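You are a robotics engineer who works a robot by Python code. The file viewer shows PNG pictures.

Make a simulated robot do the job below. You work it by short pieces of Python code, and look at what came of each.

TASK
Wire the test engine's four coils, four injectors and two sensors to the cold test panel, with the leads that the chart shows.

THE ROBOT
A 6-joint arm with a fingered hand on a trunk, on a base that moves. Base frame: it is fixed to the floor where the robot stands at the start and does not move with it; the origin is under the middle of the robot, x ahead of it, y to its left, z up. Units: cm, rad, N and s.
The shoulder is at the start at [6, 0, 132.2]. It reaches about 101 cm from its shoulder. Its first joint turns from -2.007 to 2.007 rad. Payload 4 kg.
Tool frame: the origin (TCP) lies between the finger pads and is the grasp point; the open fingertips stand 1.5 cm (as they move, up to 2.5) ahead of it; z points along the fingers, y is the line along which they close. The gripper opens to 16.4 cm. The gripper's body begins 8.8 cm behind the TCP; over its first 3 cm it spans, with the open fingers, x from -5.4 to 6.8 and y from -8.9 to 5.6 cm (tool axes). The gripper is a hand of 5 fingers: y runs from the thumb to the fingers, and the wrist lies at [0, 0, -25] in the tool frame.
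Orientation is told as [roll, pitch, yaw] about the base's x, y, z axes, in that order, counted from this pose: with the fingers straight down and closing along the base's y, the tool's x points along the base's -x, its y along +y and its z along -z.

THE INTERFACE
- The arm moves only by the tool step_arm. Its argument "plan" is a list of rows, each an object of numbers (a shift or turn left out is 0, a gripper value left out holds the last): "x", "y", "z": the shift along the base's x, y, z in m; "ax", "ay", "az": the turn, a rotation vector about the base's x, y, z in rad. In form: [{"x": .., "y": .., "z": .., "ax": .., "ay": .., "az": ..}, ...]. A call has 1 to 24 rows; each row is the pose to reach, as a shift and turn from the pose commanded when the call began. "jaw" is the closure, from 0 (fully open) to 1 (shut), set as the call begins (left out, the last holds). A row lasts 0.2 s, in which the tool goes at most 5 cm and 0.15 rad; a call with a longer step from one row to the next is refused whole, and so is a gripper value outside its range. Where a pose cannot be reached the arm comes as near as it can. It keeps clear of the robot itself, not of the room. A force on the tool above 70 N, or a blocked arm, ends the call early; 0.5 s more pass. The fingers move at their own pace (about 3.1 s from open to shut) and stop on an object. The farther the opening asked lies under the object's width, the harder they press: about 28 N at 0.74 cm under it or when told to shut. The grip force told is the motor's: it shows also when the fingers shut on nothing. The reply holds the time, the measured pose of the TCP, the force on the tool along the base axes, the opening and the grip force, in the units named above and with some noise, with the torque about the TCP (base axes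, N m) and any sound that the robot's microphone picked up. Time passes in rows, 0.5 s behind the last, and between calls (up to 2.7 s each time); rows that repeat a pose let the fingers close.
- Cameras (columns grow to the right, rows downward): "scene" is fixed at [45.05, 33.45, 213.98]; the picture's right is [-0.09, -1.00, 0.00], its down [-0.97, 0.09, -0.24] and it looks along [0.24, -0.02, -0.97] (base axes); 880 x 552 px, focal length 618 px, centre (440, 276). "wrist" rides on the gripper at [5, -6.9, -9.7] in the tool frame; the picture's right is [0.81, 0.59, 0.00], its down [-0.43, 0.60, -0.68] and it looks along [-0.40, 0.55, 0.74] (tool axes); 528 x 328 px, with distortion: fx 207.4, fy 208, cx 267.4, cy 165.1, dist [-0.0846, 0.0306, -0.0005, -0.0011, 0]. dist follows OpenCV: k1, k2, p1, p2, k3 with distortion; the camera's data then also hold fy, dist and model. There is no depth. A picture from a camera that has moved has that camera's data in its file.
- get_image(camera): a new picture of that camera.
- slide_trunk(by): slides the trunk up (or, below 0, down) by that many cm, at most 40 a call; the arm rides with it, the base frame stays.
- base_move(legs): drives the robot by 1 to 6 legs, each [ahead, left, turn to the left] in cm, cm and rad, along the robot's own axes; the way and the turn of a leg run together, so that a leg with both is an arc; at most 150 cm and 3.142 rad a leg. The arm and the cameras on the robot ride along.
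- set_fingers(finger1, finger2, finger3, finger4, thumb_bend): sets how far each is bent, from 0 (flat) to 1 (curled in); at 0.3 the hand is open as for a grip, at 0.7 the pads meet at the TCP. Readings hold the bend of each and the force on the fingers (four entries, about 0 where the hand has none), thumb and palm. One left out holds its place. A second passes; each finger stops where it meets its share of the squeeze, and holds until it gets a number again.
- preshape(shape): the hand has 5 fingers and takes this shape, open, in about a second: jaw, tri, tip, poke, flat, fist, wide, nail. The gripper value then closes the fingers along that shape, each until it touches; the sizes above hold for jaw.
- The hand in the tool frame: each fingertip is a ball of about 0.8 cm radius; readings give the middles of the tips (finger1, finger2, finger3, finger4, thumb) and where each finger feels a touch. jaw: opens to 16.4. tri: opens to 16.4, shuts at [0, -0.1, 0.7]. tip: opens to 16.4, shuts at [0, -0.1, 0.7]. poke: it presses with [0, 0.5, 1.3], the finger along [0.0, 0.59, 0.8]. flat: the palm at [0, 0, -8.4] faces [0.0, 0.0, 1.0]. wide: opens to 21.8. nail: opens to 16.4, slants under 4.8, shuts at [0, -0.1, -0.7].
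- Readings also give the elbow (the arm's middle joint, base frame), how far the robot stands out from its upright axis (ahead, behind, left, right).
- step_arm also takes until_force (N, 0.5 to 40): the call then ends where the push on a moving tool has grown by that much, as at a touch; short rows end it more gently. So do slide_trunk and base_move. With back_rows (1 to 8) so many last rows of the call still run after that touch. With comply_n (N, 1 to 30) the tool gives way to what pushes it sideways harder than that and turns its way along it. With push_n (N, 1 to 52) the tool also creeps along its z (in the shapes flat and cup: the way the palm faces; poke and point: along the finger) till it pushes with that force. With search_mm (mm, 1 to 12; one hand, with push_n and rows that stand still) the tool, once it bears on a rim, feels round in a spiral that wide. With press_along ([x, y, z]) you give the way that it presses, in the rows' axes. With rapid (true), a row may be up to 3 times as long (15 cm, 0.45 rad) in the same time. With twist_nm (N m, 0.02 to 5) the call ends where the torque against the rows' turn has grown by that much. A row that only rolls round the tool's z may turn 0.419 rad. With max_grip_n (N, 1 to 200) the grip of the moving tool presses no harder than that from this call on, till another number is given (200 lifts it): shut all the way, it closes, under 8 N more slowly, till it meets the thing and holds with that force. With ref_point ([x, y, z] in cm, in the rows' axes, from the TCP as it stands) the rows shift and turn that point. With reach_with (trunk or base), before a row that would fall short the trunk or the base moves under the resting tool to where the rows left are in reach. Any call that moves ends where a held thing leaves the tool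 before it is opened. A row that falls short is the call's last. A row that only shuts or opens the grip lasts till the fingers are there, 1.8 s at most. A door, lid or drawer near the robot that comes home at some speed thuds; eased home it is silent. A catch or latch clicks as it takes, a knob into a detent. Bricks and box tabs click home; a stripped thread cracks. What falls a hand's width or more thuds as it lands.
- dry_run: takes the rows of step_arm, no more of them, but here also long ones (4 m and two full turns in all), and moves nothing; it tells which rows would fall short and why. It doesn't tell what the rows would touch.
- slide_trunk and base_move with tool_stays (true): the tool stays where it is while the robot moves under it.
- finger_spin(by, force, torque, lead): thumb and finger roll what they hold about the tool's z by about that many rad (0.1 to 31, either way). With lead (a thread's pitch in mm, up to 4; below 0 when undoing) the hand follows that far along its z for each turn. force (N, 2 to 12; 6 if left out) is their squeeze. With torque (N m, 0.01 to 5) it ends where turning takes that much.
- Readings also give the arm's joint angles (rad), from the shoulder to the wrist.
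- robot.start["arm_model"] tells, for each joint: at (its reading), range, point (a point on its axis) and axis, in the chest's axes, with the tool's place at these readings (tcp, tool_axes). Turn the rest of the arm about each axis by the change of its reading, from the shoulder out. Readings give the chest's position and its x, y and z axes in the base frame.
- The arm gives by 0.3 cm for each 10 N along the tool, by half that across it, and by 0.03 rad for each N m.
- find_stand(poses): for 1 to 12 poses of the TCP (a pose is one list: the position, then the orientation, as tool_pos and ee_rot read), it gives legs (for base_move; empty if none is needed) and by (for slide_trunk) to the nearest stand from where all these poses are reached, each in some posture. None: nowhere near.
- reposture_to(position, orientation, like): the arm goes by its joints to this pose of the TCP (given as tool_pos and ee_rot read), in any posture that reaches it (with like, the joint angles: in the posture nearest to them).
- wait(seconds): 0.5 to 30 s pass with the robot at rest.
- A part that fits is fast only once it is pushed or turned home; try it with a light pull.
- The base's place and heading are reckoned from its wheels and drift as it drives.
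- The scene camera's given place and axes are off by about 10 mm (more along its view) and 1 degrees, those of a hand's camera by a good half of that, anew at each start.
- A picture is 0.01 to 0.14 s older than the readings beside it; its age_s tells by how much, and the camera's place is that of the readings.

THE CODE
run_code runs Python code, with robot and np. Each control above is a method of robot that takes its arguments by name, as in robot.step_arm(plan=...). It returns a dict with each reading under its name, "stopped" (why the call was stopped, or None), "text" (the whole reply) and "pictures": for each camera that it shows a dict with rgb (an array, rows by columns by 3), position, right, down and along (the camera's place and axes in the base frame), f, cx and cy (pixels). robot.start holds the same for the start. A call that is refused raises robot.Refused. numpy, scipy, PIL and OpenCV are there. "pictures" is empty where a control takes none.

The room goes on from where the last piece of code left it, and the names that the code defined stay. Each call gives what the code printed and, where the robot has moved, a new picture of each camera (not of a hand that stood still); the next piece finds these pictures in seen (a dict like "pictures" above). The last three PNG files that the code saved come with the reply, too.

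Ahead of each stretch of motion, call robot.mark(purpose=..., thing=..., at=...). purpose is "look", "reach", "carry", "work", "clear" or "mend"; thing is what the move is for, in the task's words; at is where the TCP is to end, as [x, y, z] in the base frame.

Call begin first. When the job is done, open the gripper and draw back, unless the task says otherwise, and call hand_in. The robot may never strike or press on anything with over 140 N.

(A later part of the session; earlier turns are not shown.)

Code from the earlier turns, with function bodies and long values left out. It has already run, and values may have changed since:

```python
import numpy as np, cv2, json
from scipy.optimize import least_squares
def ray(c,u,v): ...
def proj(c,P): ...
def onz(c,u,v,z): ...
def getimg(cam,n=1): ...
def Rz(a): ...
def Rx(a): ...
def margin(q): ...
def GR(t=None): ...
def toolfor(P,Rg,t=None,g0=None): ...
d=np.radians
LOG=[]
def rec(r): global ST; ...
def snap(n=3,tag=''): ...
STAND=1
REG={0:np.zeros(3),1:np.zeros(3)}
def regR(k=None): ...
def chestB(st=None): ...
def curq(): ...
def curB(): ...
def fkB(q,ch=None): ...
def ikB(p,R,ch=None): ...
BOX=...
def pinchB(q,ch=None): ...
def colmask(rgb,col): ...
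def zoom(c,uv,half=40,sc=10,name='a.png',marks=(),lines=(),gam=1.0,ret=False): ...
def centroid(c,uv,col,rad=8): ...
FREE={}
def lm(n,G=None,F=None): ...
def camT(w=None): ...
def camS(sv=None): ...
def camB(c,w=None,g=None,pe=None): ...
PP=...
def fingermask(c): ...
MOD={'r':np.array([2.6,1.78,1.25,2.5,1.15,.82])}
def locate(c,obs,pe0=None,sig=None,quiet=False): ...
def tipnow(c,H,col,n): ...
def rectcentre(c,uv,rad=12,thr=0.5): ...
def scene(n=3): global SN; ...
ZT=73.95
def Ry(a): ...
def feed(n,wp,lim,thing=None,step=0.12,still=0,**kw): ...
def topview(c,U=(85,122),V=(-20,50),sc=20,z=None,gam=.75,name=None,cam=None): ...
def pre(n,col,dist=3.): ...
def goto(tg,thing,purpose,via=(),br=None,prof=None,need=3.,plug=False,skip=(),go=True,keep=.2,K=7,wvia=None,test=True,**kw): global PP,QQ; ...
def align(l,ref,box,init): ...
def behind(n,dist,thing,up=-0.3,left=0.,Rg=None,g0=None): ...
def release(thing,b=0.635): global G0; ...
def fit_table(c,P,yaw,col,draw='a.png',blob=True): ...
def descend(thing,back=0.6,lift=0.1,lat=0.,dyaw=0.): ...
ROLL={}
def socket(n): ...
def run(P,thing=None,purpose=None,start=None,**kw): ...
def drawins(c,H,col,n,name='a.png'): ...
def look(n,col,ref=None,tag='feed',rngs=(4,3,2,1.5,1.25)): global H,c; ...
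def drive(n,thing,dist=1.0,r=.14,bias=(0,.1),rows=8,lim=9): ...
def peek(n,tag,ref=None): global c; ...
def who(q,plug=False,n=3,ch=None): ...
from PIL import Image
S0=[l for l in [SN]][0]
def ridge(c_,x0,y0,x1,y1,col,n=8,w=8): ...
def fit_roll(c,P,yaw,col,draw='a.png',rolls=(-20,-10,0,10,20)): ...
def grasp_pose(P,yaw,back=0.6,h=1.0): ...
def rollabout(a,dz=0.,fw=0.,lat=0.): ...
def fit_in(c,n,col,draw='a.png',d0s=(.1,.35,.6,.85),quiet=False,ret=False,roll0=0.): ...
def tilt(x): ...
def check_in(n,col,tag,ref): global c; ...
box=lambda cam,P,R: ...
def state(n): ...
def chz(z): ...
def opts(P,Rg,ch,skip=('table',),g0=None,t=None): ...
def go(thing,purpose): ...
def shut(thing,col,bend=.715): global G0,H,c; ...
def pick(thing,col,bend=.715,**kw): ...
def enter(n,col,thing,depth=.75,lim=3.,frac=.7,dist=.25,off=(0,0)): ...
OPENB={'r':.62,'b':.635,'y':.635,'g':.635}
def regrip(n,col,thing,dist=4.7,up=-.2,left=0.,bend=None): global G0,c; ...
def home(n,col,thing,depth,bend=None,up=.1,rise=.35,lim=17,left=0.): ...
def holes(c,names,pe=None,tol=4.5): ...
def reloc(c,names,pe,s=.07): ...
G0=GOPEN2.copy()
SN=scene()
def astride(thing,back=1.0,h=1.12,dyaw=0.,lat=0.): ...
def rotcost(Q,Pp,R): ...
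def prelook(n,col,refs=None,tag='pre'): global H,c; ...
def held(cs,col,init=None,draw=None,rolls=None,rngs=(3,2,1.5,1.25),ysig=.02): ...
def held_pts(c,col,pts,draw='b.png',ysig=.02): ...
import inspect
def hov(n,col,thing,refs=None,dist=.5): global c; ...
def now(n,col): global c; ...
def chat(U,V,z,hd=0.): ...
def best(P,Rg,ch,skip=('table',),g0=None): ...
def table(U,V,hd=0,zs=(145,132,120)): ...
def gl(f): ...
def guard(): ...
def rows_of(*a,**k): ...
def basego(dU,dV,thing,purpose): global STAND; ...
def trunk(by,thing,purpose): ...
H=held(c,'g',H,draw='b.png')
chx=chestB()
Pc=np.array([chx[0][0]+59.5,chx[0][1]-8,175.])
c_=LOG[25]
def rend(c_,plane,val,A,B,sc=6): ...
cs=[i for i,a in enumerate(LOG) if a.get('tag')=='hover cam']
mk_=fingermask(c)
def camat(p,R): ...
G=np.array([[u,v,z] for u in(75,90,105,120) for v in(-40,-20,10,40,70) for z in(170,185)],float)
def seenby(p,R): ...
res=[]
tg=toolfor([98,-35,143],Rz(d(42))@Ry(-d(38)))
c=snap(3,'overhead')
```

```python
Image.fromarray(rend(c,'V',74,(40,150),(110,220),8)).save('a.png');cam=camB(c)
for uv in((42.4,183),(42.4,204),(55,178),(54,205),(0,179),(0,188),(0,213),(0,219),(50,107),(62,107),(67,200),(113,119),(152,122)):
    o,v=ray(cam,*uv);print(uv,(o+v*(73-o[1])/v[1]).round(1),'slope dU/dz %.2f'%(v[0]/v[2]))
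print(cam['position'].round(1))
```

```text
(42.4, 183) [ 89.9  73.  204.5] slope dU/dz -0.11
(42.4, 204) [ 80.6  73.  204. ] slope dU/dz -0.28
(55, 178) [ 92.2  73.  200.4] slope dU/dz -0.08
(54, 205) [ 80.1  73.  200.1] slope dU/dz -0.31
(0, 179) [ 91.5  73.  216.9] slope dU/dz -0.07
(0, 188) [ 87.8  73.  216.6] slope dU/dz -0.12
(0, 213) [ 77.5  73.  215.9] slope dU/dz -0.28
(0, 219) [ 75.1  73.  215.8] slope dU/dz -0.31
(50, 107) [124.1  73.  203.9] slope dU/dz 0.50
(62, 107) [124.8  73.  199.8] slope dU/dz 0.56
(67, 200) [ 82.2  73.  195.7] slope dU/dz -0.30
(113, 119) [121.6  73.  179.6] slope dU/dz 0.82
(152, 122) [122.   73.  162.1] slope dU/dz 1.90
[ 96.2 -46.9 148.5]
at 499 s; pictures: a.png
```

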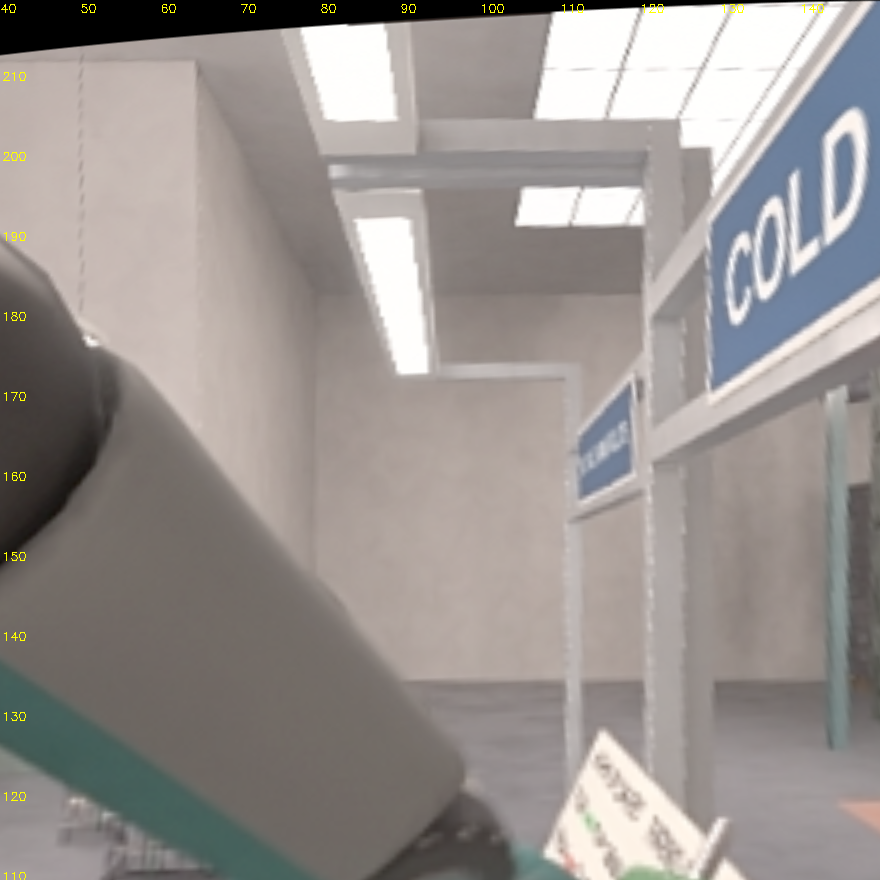

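```python
BOX['lamp']=(np.array([78,-60,198.]),np.array([94,78,206.]));BOX['sign']=(np.array([118,-60,158.]),np.array([126,78,184.]));BOX['armR']=(np.array([78,-62,198.]),np.array([126,-54,206.]))
tg=toolfor(Pc,Rz(d(34))@Ry(-d(40)))
r=goto(tg,"green lead to panel TEMP","carry",br=1,plug=True);print(who(curq()))
c=snap(1,'carry');scene(1)
for k in range(4):
    p=getimg('scene',1);m=colmask(p['rgb'],'g');
zoom(SN,(640,110),(130,110),4,'a.png')
```

```text
min clear 8.54 at 0 (sphere 26), margin 0.16, min|j6| 1.18, rows 9
[98, -35, 143]:8.5 [98, -35, 147]:8.8 [98, -34, 151]:9.4 [98, -34, 155]:9.9 [98, -34, 159]:10.5 [98, -33, 163]:11.1 [97, -33, 167]:11.8 [97, -33, 171]:12.4 [97, -33, 175]:13.0
[ 0.66  0.32  2.08 -1.61 -1.25 -1.74] -> [ 0.61 -0.14  1.78 -1.78 -1.18 -0.93] turn [0.15, 0.15]
9 rows; every row is in reach
at [ 0.62 -0.14  1.79 -1.78 -1.19 -0.94] off [-0.24 -0.07  0.08] fingers 5.0 5.0 []
[(58.1, 'B4', 30), (58.1, 'C3', 30), (58.1, 'R1', 30)]
at 506 s; pictures: scene, wrist, a.png
```

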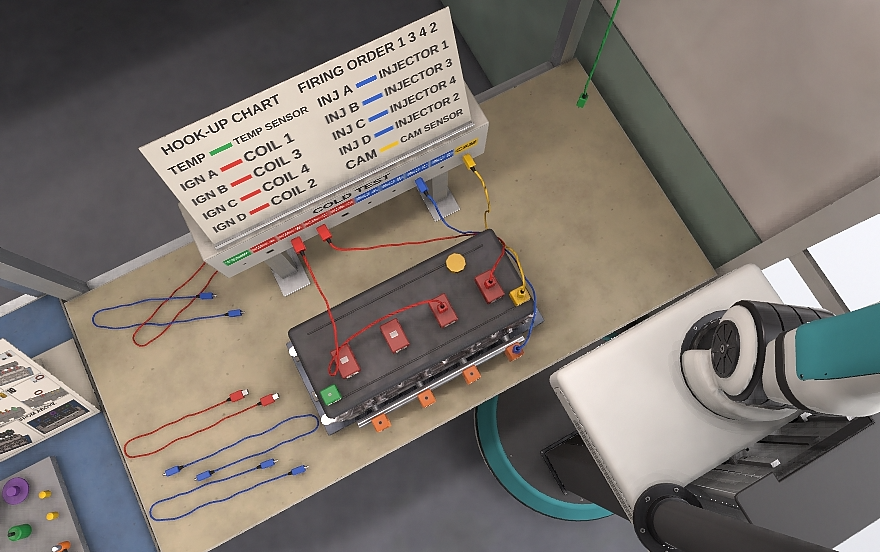

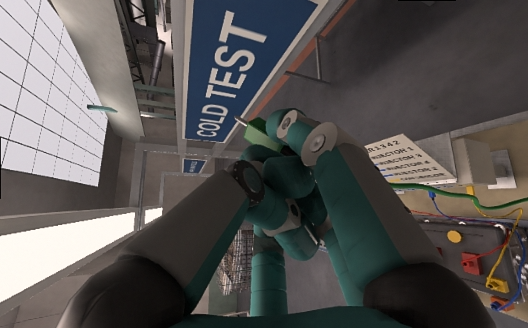

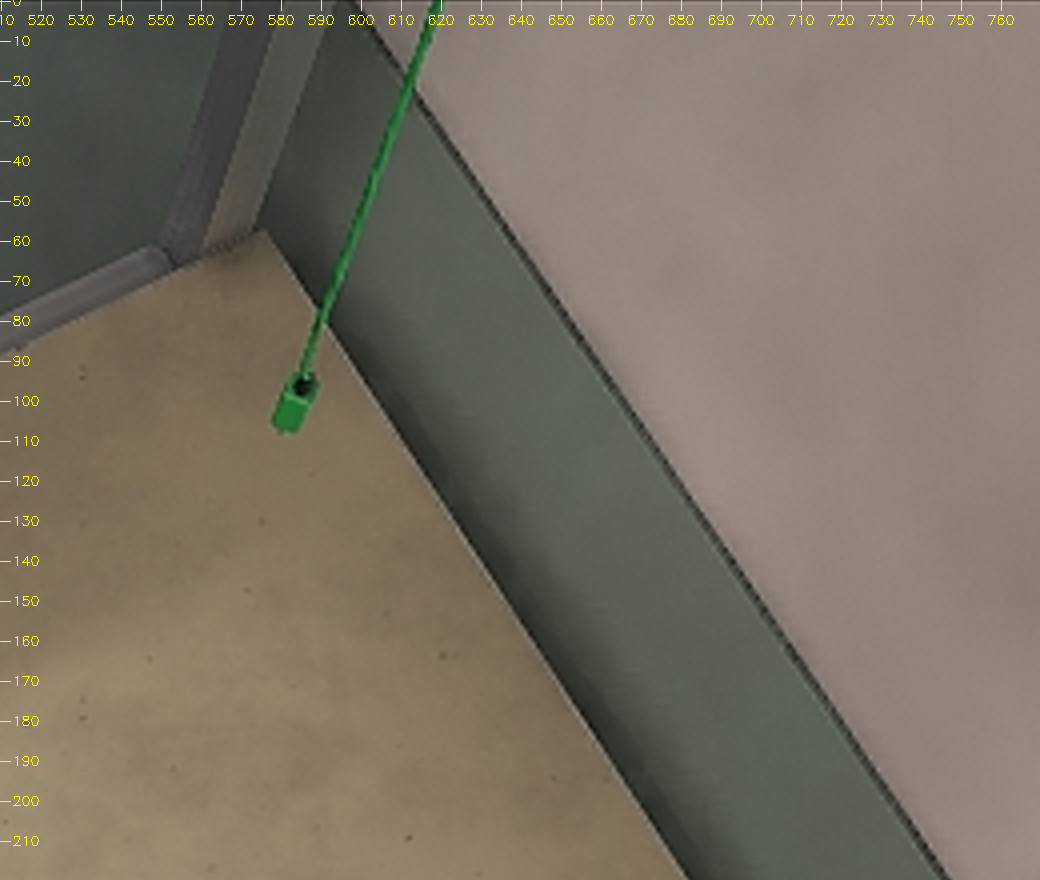

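```python
for k in range(5):
    scene(1);m=colmask(SN['rgb'],'g')[60:170,520:660];ys,xs=np.nonzero(m>.5*m.max());j=ys>ys.max()-8;uv=(520+xs[j].mean(),60+ys[j].mean())
    print(np.round(uv),[onz(SN,*uv,z).round(1).tolist() for z in(108,112,116)])
print(ST['clock'],pinchB(curq()).round(1))
```

```text
[581. 103.] [[95.6, -39.0, 108.0], [94.1, -37.0, 112.0], [92.6, -35.1, 116.0]]
[581. 103.] [[95.6, -39.0, 108.0], [94.1, -37.0, 112.0], [92.6, -35.1, 116.0]]
[581. 103.] [[95.6, -39.0, 108.0], [94.1, -37.0, 112.0], [92.6, -35.1, 116.0]]
[581. 103.] [[95.6, -39.0, 108.0], [94.1, -37.0, 112.0], [92.6, -35.1, 116.0]]
[581. 103.] [[95.6, -39.0, 108.0], [94.1, -37.0, 112.0], [92.6, -35.1, 116.0]]
504.9 [ 96.7 -32.7 175.2]
at 506 s; pictures: none, as the robot has not moved
```

```python
chx=chestB();basego(31.8-chx[0][0],46-chx[0][1],"green lead to panel TEMP","carry")
c=snap(1,'carry left');scene(3)
```

```text
chest [ 31.7  44.6 145. ] None [5.3, 5.2] []
at 512 s; pictures: scene, wrist
```

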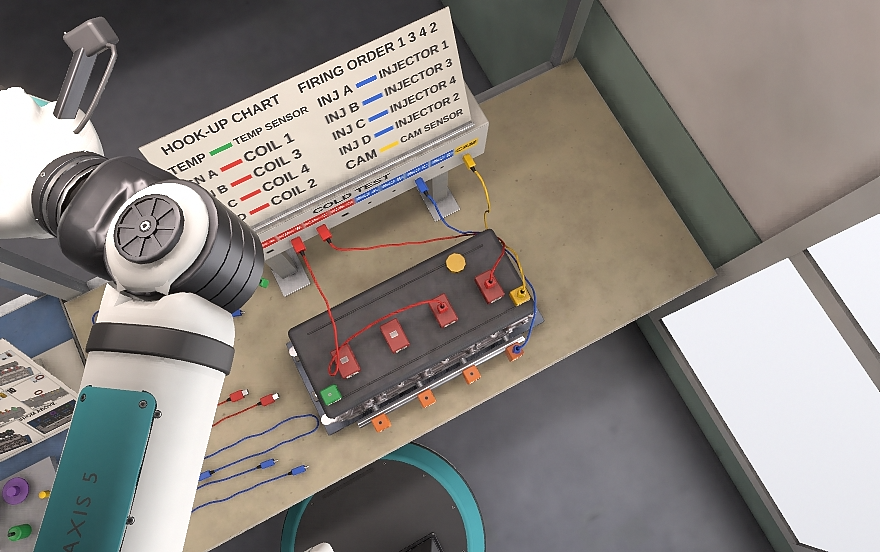

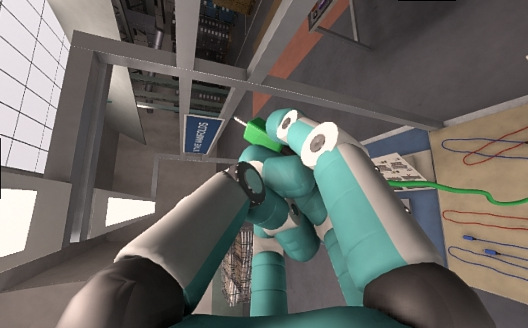

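```python
c=snap(3,'carry left');S_start=camS();S_start['rgb']=S0['rgb']
a=topview(c,U=(55,125),V=(35,90),sc=10);b=topview(S_start,U=(55,125),V=(35,90),sc=10)
Image.fromarray(np.hstack([a,b])).save('a.png');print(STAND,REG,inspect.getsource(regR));print(onz(SN,264,283,114).round(1))
```

```text
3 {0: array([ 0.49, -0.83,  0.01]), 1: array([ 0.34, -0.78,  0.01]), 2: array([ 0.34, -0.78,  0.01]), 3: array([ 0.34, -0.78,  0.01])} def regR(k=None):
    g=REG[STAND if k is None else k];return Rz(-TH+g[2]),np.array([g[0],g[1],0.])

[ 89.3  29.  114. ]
at 516 s; pictures: a.png
```

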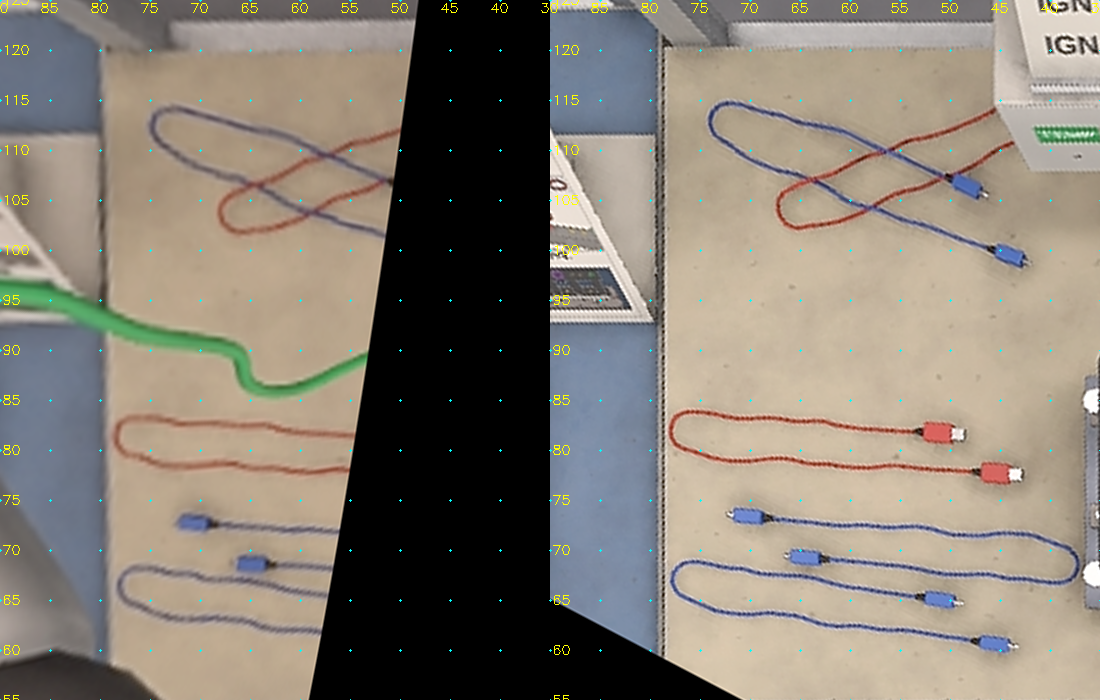

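```python
SK='pTEMP';ROLL[SK]=0;H=held(c,'g',H,draw='b.png');tg=pre(SK,'g',3.5)
goto(tg,"green plug to panel TEMP","carry",via=[[92,53,162],[92.5,63,140],[91,58,123],[88.5,44,110]],br=1,plug=True,test=False,prof=[(.42,.3)],vmax=3.6,K=9)
def pend(PP):
    T=np.arange(len(PP)+1)*.2;X=np.array([curB()[0]+curB()[1]@(G0-GR()[:,0]*3.5)]+[p+R@(G0-GR()[:,0]*3.5) for p,R in PP]);x=X[0,:2].copy();v=np.zeros(2)
    for t in np.arange(0,T[-1],.01):
        h=np.array([np.interp(t,T,X[:,j]) for j in range(3)]);v+=.01*(981/58*(h[:2]-x)-.5*v);x+=.01*v
        if h[2]-61<ZT: return t,x.round(1),v.round(1),h.round(1)
print(pend(PP))
for q in QQ[::8]:
    Rg=fkB(q)[1]@GR();print(pinchB(q).round(0),'pitch %.0f yaw %.0f roll %.0f'%tuple(np.degrees([np.arcsin(Rg[2,0]),np.arctan2(Rg[1,0],Rg[0,0]),np.arcsin(Rg[2,1])])),q.round(2))
```

```text
held: centre [ 0.8   0.2  -0.43] roll,pitch,yaw [ 3.2 -5.2  0.5] tip [ 3.54  0.22 -0.18] score 29
min clear 4.17 at 80 (sphere 27), margin 0.15, min|j6| 0.49, rows 23
[91, 37, 175]:39.6 [93, 47, 167]:33.1 [93, 55, 158]:29.0 [93, 61, 147]:25.3 [92, 62, 136]:21.1 [91, 58, 125]:16.4 [90, 51, 116]:10.9 [89, 42, 109]:5.1 [90, 32, 105]:4.2
[ 0.62 -0.14  1.79 -1.78 -1.19 -0.94] -> [ 0.35  0.85  2.12 -0.42 -0.49 -2.4 ] turn [1.02, 0.92]
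(np.float64(2.88), array([90.2, 63. ]), array([-1.3, -3. ]), array([ 89.4,  60.6, 134.8]))
[ 91.  37. 175.] pitch 40 yaw 35 roll 0 [ 0.62 -0.14  1.79 -1.78 -1.19 -0.94]
[ 93.  45. 169.] pitch 39 yaw 34 roll 3 [ 0.43 -0.16  1.95 -1.73 -1.01 -1.  ]
[ 94.  52. 162.] pitch 37 yaw 32 roll 5 [ 0.24 -0.16  2.11 -1.61 -0.81 -1.1 ]
[ 93.  58. 154.] pitch 33 yaw 29 roll 7 [ 0.07 -0.13  2.25 -1.4  -0.65 -1.29]
[ 93.  61. 145.] pitch 29 yaw 27 roll 9 [-0.05 -0.    2.32 -1.12 -0.57 -1.53]
[ 92.  62. 136.] pitch 23 yaw 24 roll 10 [-0.1   0.16  2.35 -0.86 -0.55 -1.77]
[ 91.  59. 127.] pitch 17 yaw 20 roll 10 [-0.08  0.34  2.37 -0.65 -0.59 -1.98]
[ 90.  55. 119.] pitch 12 yaw 16 roll 9 [-0.02  0.51  2.37 -0.52 -0.63 -2.14]
[ 89.  48. 113.] pitch 7 yaw 10 roll 6 [ 0.1   0.65  2.34 -0.46 -0.64 -2.26]
[ 89.  40. 108.] pitch 3 yaw 5 roll 3 [ 0.23  0.76  2.25 -0.44 -0.59 -2.34]
[ 90.  32. 105.] pitch -0 yaw -0 roll 0 [ 0.35  0.85  2.12 -0.42 -0.49 -2.4 ]
at 516 s; pictures: b.png
```

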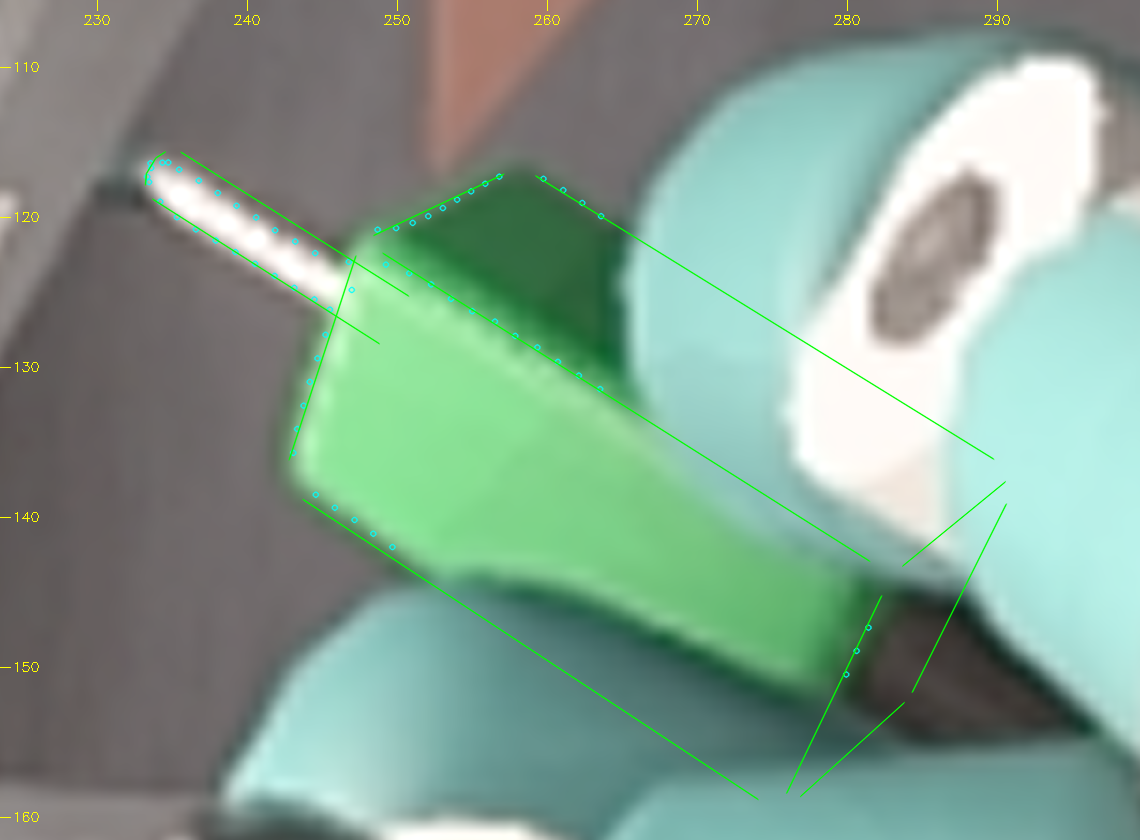

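```python
TH_="green plug to panel TEMP";r=go(TH_,"carry")
c=snap(4,'pre '+SK);H=held(c,'g',H,draw='b.png');print(holes(c,['pTEMP','pIGNA'],tol=14));zoom(c,(205,120),(50,45),8,'a.png',gam=.7,marks=[proj(camB(c),lm(n)) for n in('pTEMP','pIGNA')])
```

```text
at [ 0.36  0.84  2.13 -0.44 -0.49 -2.39] off [-0.03 -0.09  0.24] fingers 5.2 5.2 []
held: centre [ 0.88  0.2  -0.38] roll,pitch,yaw [ 2.8 -6.9  0. ] tip [ 3.61  0.2  -0.05] score 33
pTEMP [203.1  94.9] pred [203.3  93.6] area 13 
pIGNA [215.5  25.7] pred [213.6  17.5] area 81 
{'pTEMP': array([203.14,  94.92]), 'pIGNA': array([215.46,  25.74])}
at 524 s; pictures: scene, wrist, b.png, a.png
```

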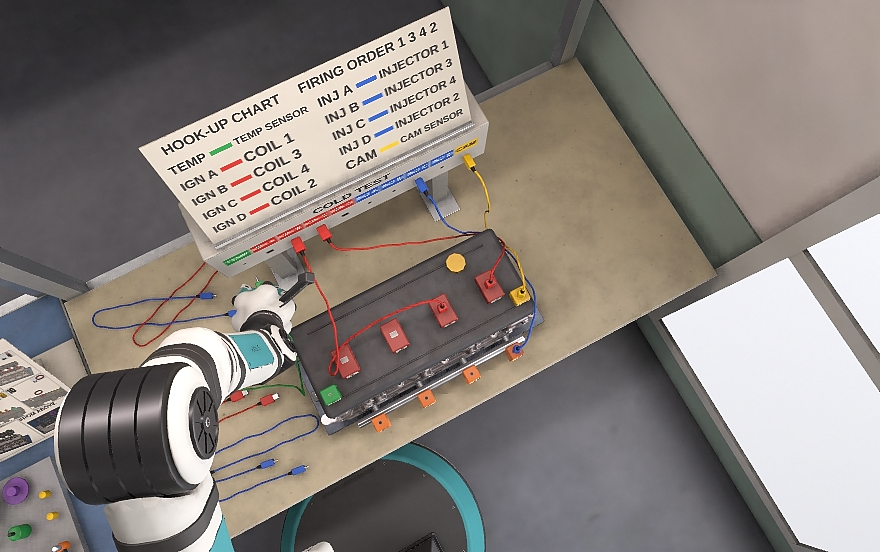

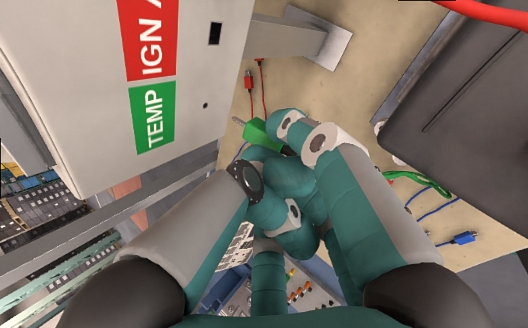

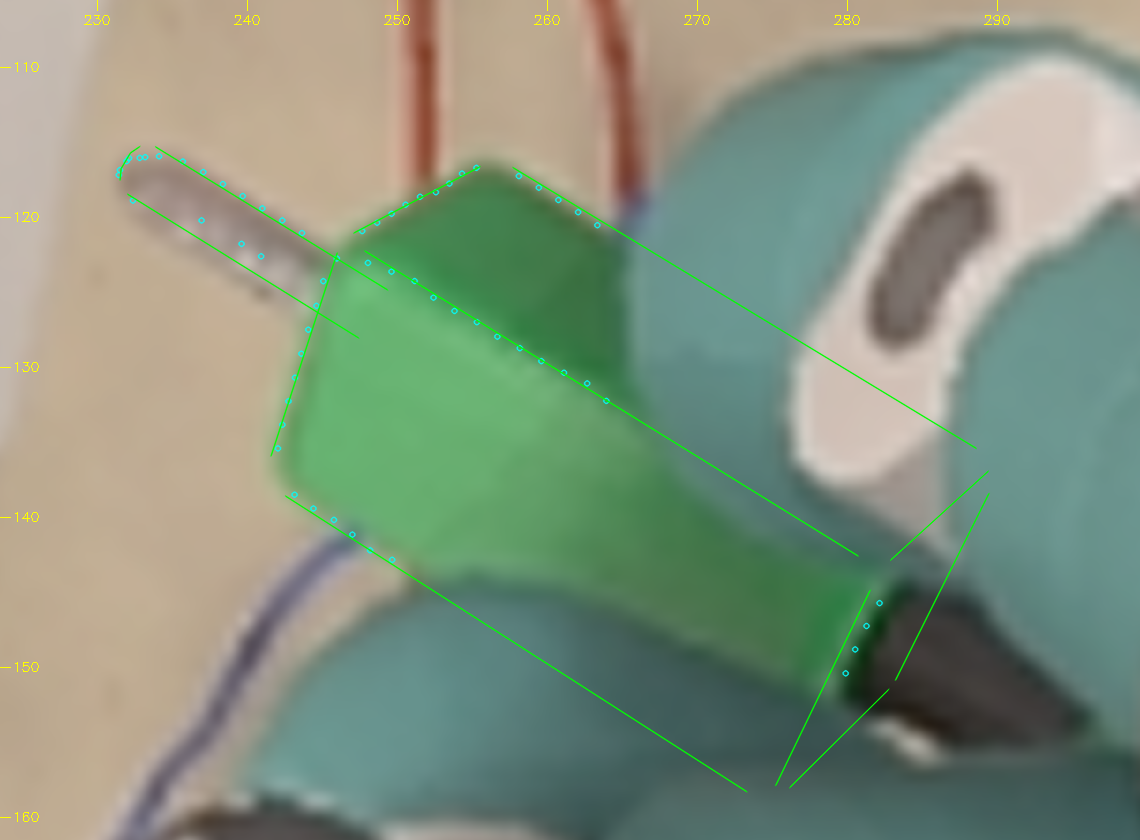

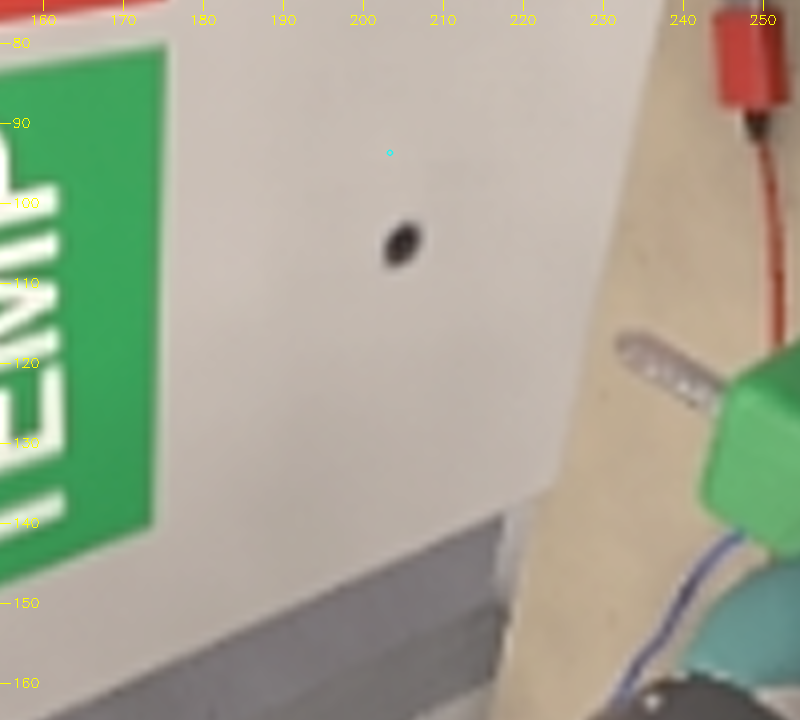

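```python
MOD['g']=MOD['y'].copy();print(list(FREE))
S_start=camS();S_start['rgb']=S0['rgb']
cL=[a for a in LOG if a.get('tag')=='carry left'][-1];cP=c
obsR=[(cP,lm('pTEMP'),rectcentre(cP,np.array([204.9,105.2]),9)[0],.3),(cP,lm('pIGNA'),rectcentre(cP,np.array([215.3,33.]),14)[0],.3)]
for uvS,cc,col in(((299,470),cP,'b'),((171,471),cL,'b'),((203,476),cL,'b')):
    X=onz(S_start,*centroid(S_start,uvS,col),ZT+.8);uv=proj(camB(cc),X);u2=centroid(cc,uv if cc is cL else (465,239),col);print(X.round(1),uv.round(1),np.round(u2,1));obsR.append((cc,X,np.array(u2),1.))
def regfit(obsR):
    g0=REG[STAND].copy()
    f=lambda g:np.concatenate([(proj(camB(cc,None,g),X)-uv)/s for cc,X,uv,s in obsR]+[(g-g0)/[3,3,.03]])
    o=least_squares(f,g0);print(g0.round(3),'->',o.x.round(3),o.fun[:-3].round(1));return o.x
g=regfit(obsR)
```

```text
['foot', 'footL', 'tipL', 'tipR', 'r1', 'r2', 'r3', 'r4']
[60.6 45.5 74.8] [462.4 235.2] [463.7 238. ]
[73.3 69.9 74.7] [469.  236.2] [468.3 237.5]
[69.2 64.2 74.8] [491.2 250.5] [490.  251.7]
[ 0.34 -0.78  0.01] -> [ 0.26 -0.34  0.  ] [ 0.2 -0.9 -0.   0.5 -0.3 -0.1 -0.5  0.7 -0.1  0.7]
at 524 s; pictures: none, as the robot has not moved
```

```python
REG[STAND]=g;print(np.degrees(g[2]),chestB()[0].round(2))
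H=held(c,'g',H,draw='b.png');locate(c,holes(c,['pTEMP','pIGNA']));tipnow(c,H,'g',SK);drawins(c,H,'g',SK)
```

```text
0.06331534442468809 [ 32.21  44.73 144.96]
held: centre [ 0.89  0.2  -0.39] roll,pitch,yaw [ 2.9 -7.9  0.4] tip [ 3.66  0.22 -0.01] score 33
pTEMP [204.8 105.1] pred [204.9 104.9] area 16 
pIGNA [214.6  32.9] pred [214.5  33. ] area 232 REJECTED
pose error [ 0.   -0.02 -0.01] [-0.  0. -0.] res [ 0. -0.]
tip in socket frame (along,left,up) [-3.1  -0.85  0.33] roll,pitch,yaw [ 3.1 -7.8 -0.2]
at 524 s; pictures: b.png, a.png
```

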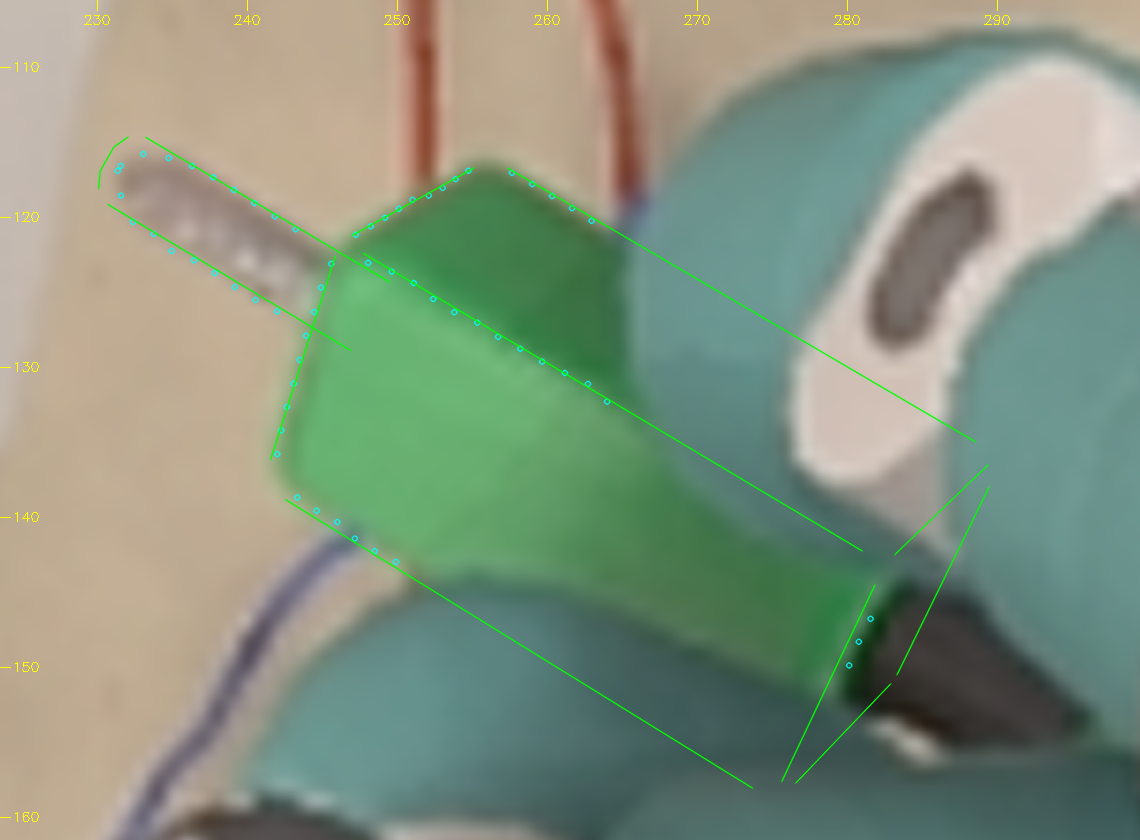

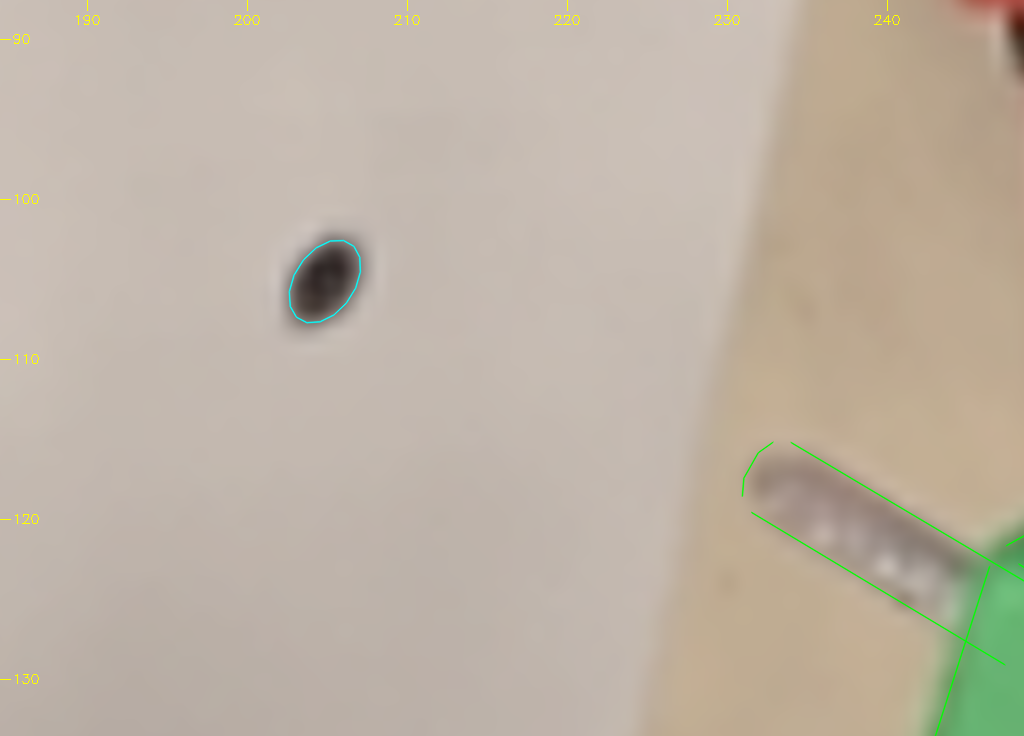

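```python
TH_="green plug into panel TEMP";hov(SK,'g',TH_,['pTEMP']);print(curq().round(2))
H=held(c,'g',H,draw='b.png');tipnow(c,H,'g',SK)
```

```text
pTEMP [227.1 112.6] pred [227.8 113.9] area 14 
tip in socket frame (along,left,up) [-0.44  0.13 -0.04] roll,pitch,yaw [ 2.9 -0.2  0.1]
fingers [5.2, 0.0, 5.2, 0.0]
[ 0.3   0.83  2.   -0.62 -0.24 -2.15]
held: centre [ 0.93  0.2  -0.42] roll,pitch,yaw [ 11.7 -10.   -0.2] tip [3.69 0.19 0.06] score 27
tip in socket frame (along,left,up) [-0.39  0.09  0.06] roll,pitch,yaw [11.6 -2.3 -0.2]
at 526 s; pictures: scene, wrist, a.png, b.png
```

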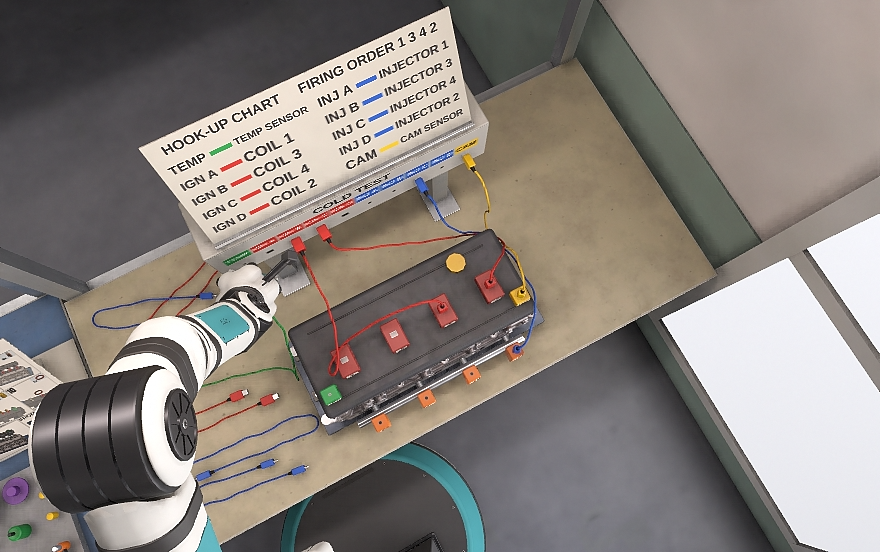

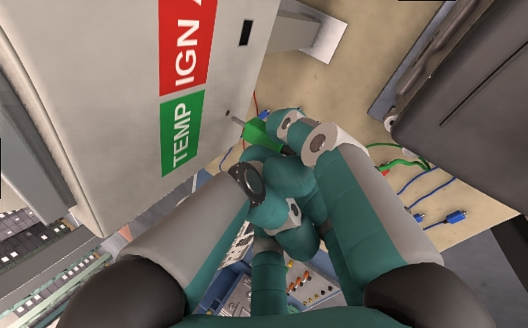

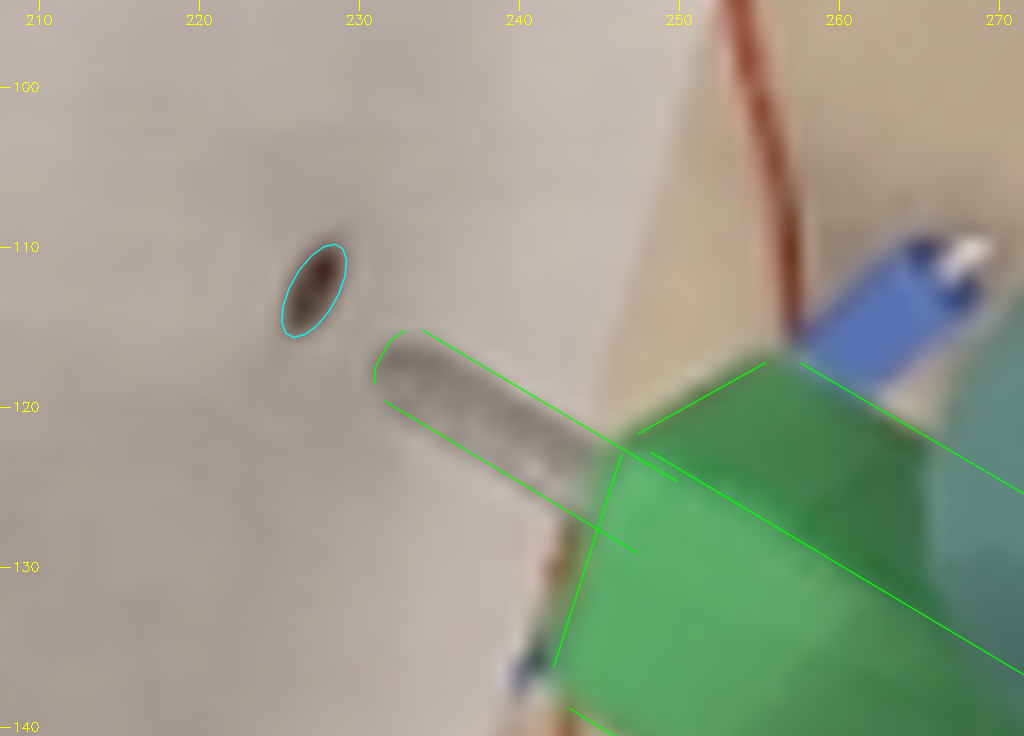

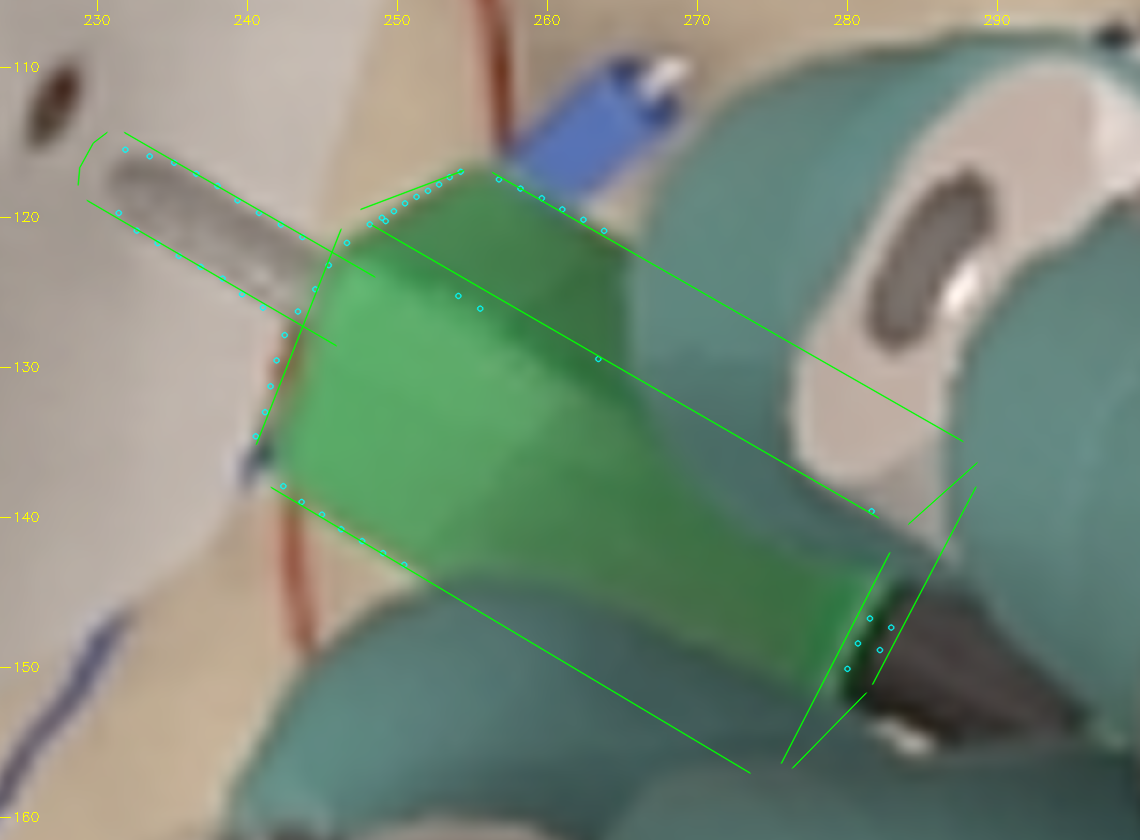

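```python
H=held(cP,'g',H,draw=None);tipnow(c,H,'g',SK)
enter(SK,'g',TH_,depth=1.2,lim=4.,dist=.2);now(SK,'g')
```

```text
held: centre [ 0.89  0.2  -0.4 ] roll,pitch,yaw [ 2.9 -8.6  0.3] tip [3.66 0.21 0.02] score 34
tip in socket frame (along,left,up) [-0.43  0.12 -0.02] roll,pitch,yaw [ 2.9 -0.8  0. ]
to target [ 0.82 -0.05  0.04] force [-1.4  0.4 -0.2] fingers [5.1, 5.4] stopped in row 12: the force on the tool
tip in socket frame (along,left,up) [ 0.66 -0.09  0.02] roll,pitch,yaw [ 2.8 -0.3 -0. ]
at 529 s; pictures: scene, wrist, a.png
```

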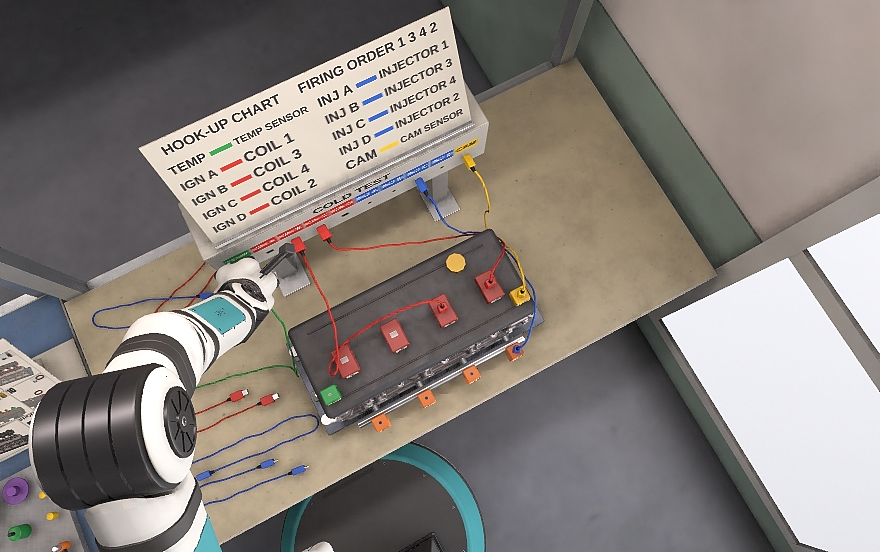

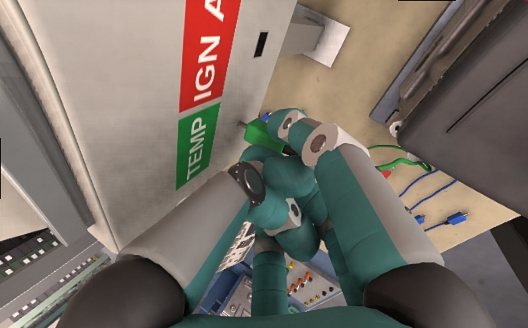

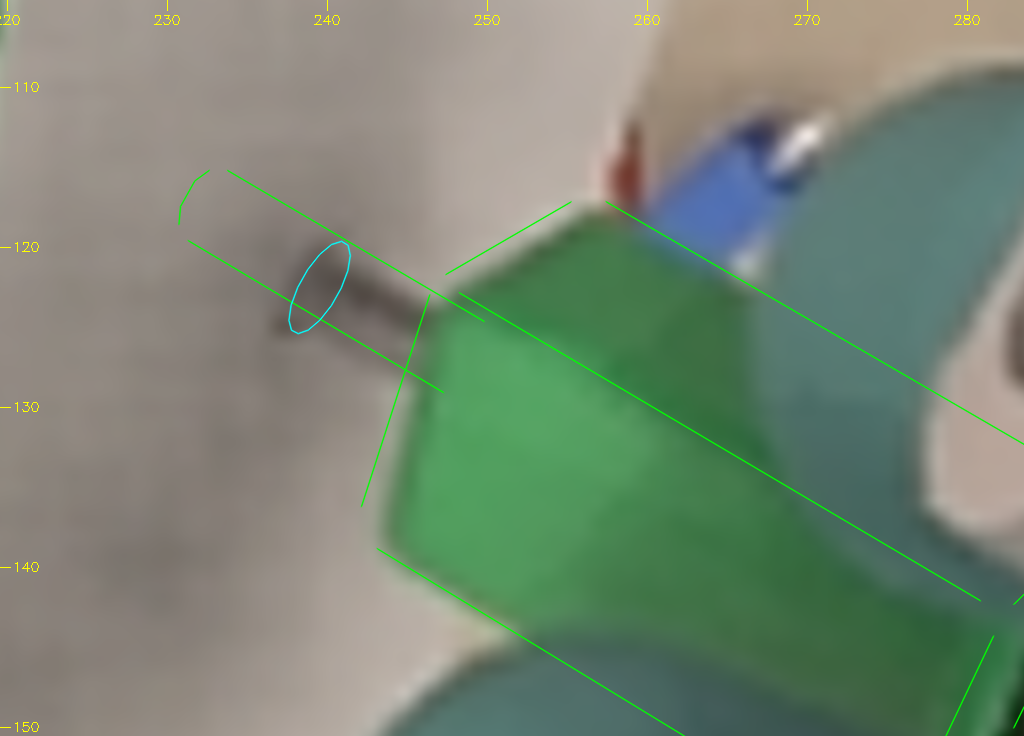

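```python
r=feed(SK,[(.15,0.06,.03),(.75,0.08,.08)],4.5,TH_);now(SK,'g')
```

```text
moved [ 0.34  0.01 -0.05] force [-2.4  0.4 -0.1] fingers 5.1 5.6 ['stopped in row 8: the force on the tool changed by as much as was asked; the commanded pos']
tip in socket frame (along,left,up) [ 1.01 -0.01  0.03] roll,pitch,yaw [ 2.7 -0.1  0. ]
at 531 s; pictures: scene, wrist, a.png
```

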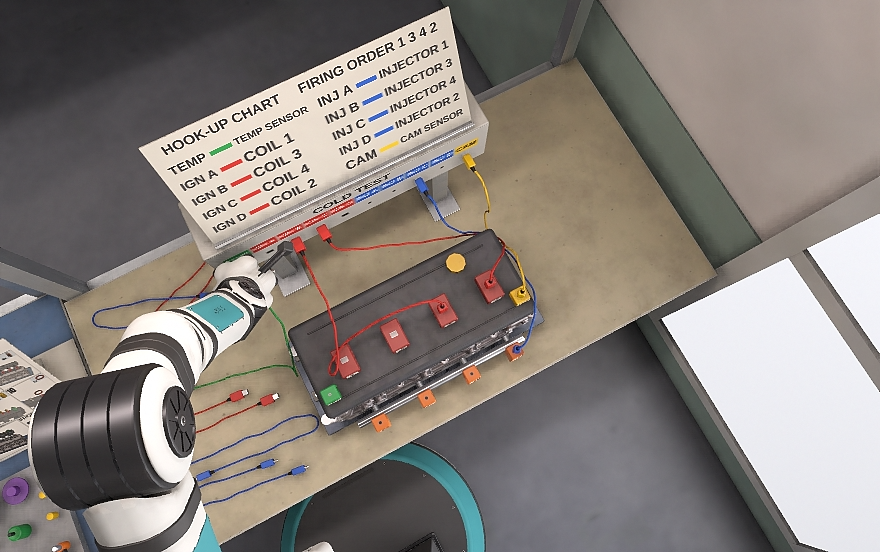

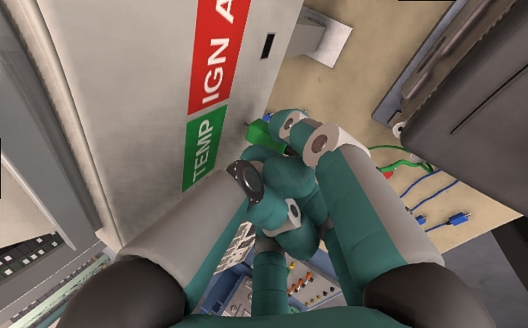

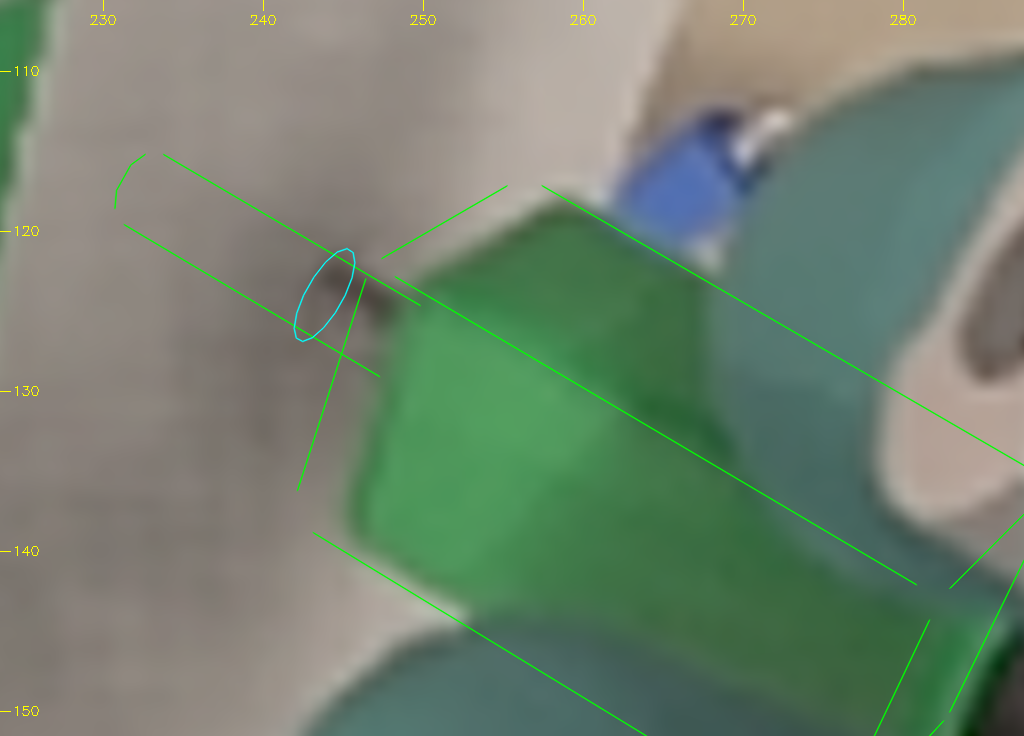

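```python
print(OPENB);q=regrip(SK,'g',TH_,dist=4.75,up=-.2,left=-.1)
x=fit_in(c,SK,'g',d0s=(.5,.75,1.0))
```

```text
{'r': 0.62, 'b': 0.635, 'y': 0.635, 'g': 0.635}
tips f1,f3,f2 (along,left,up) [[-4.72, -2.0, -0.37], [-4.8, 2.18, -0.16], [-4.4, 0.19, 2.01]]
behind pTEMP depth 0.73 roll,pitch,yaw [ 4.3 -6.7 -2.1] off [0.01 0.01] pinch on plug [-2.66 -0.13  0.34] score 65
at 534 s; pictures: scene, wrist, a.png
```

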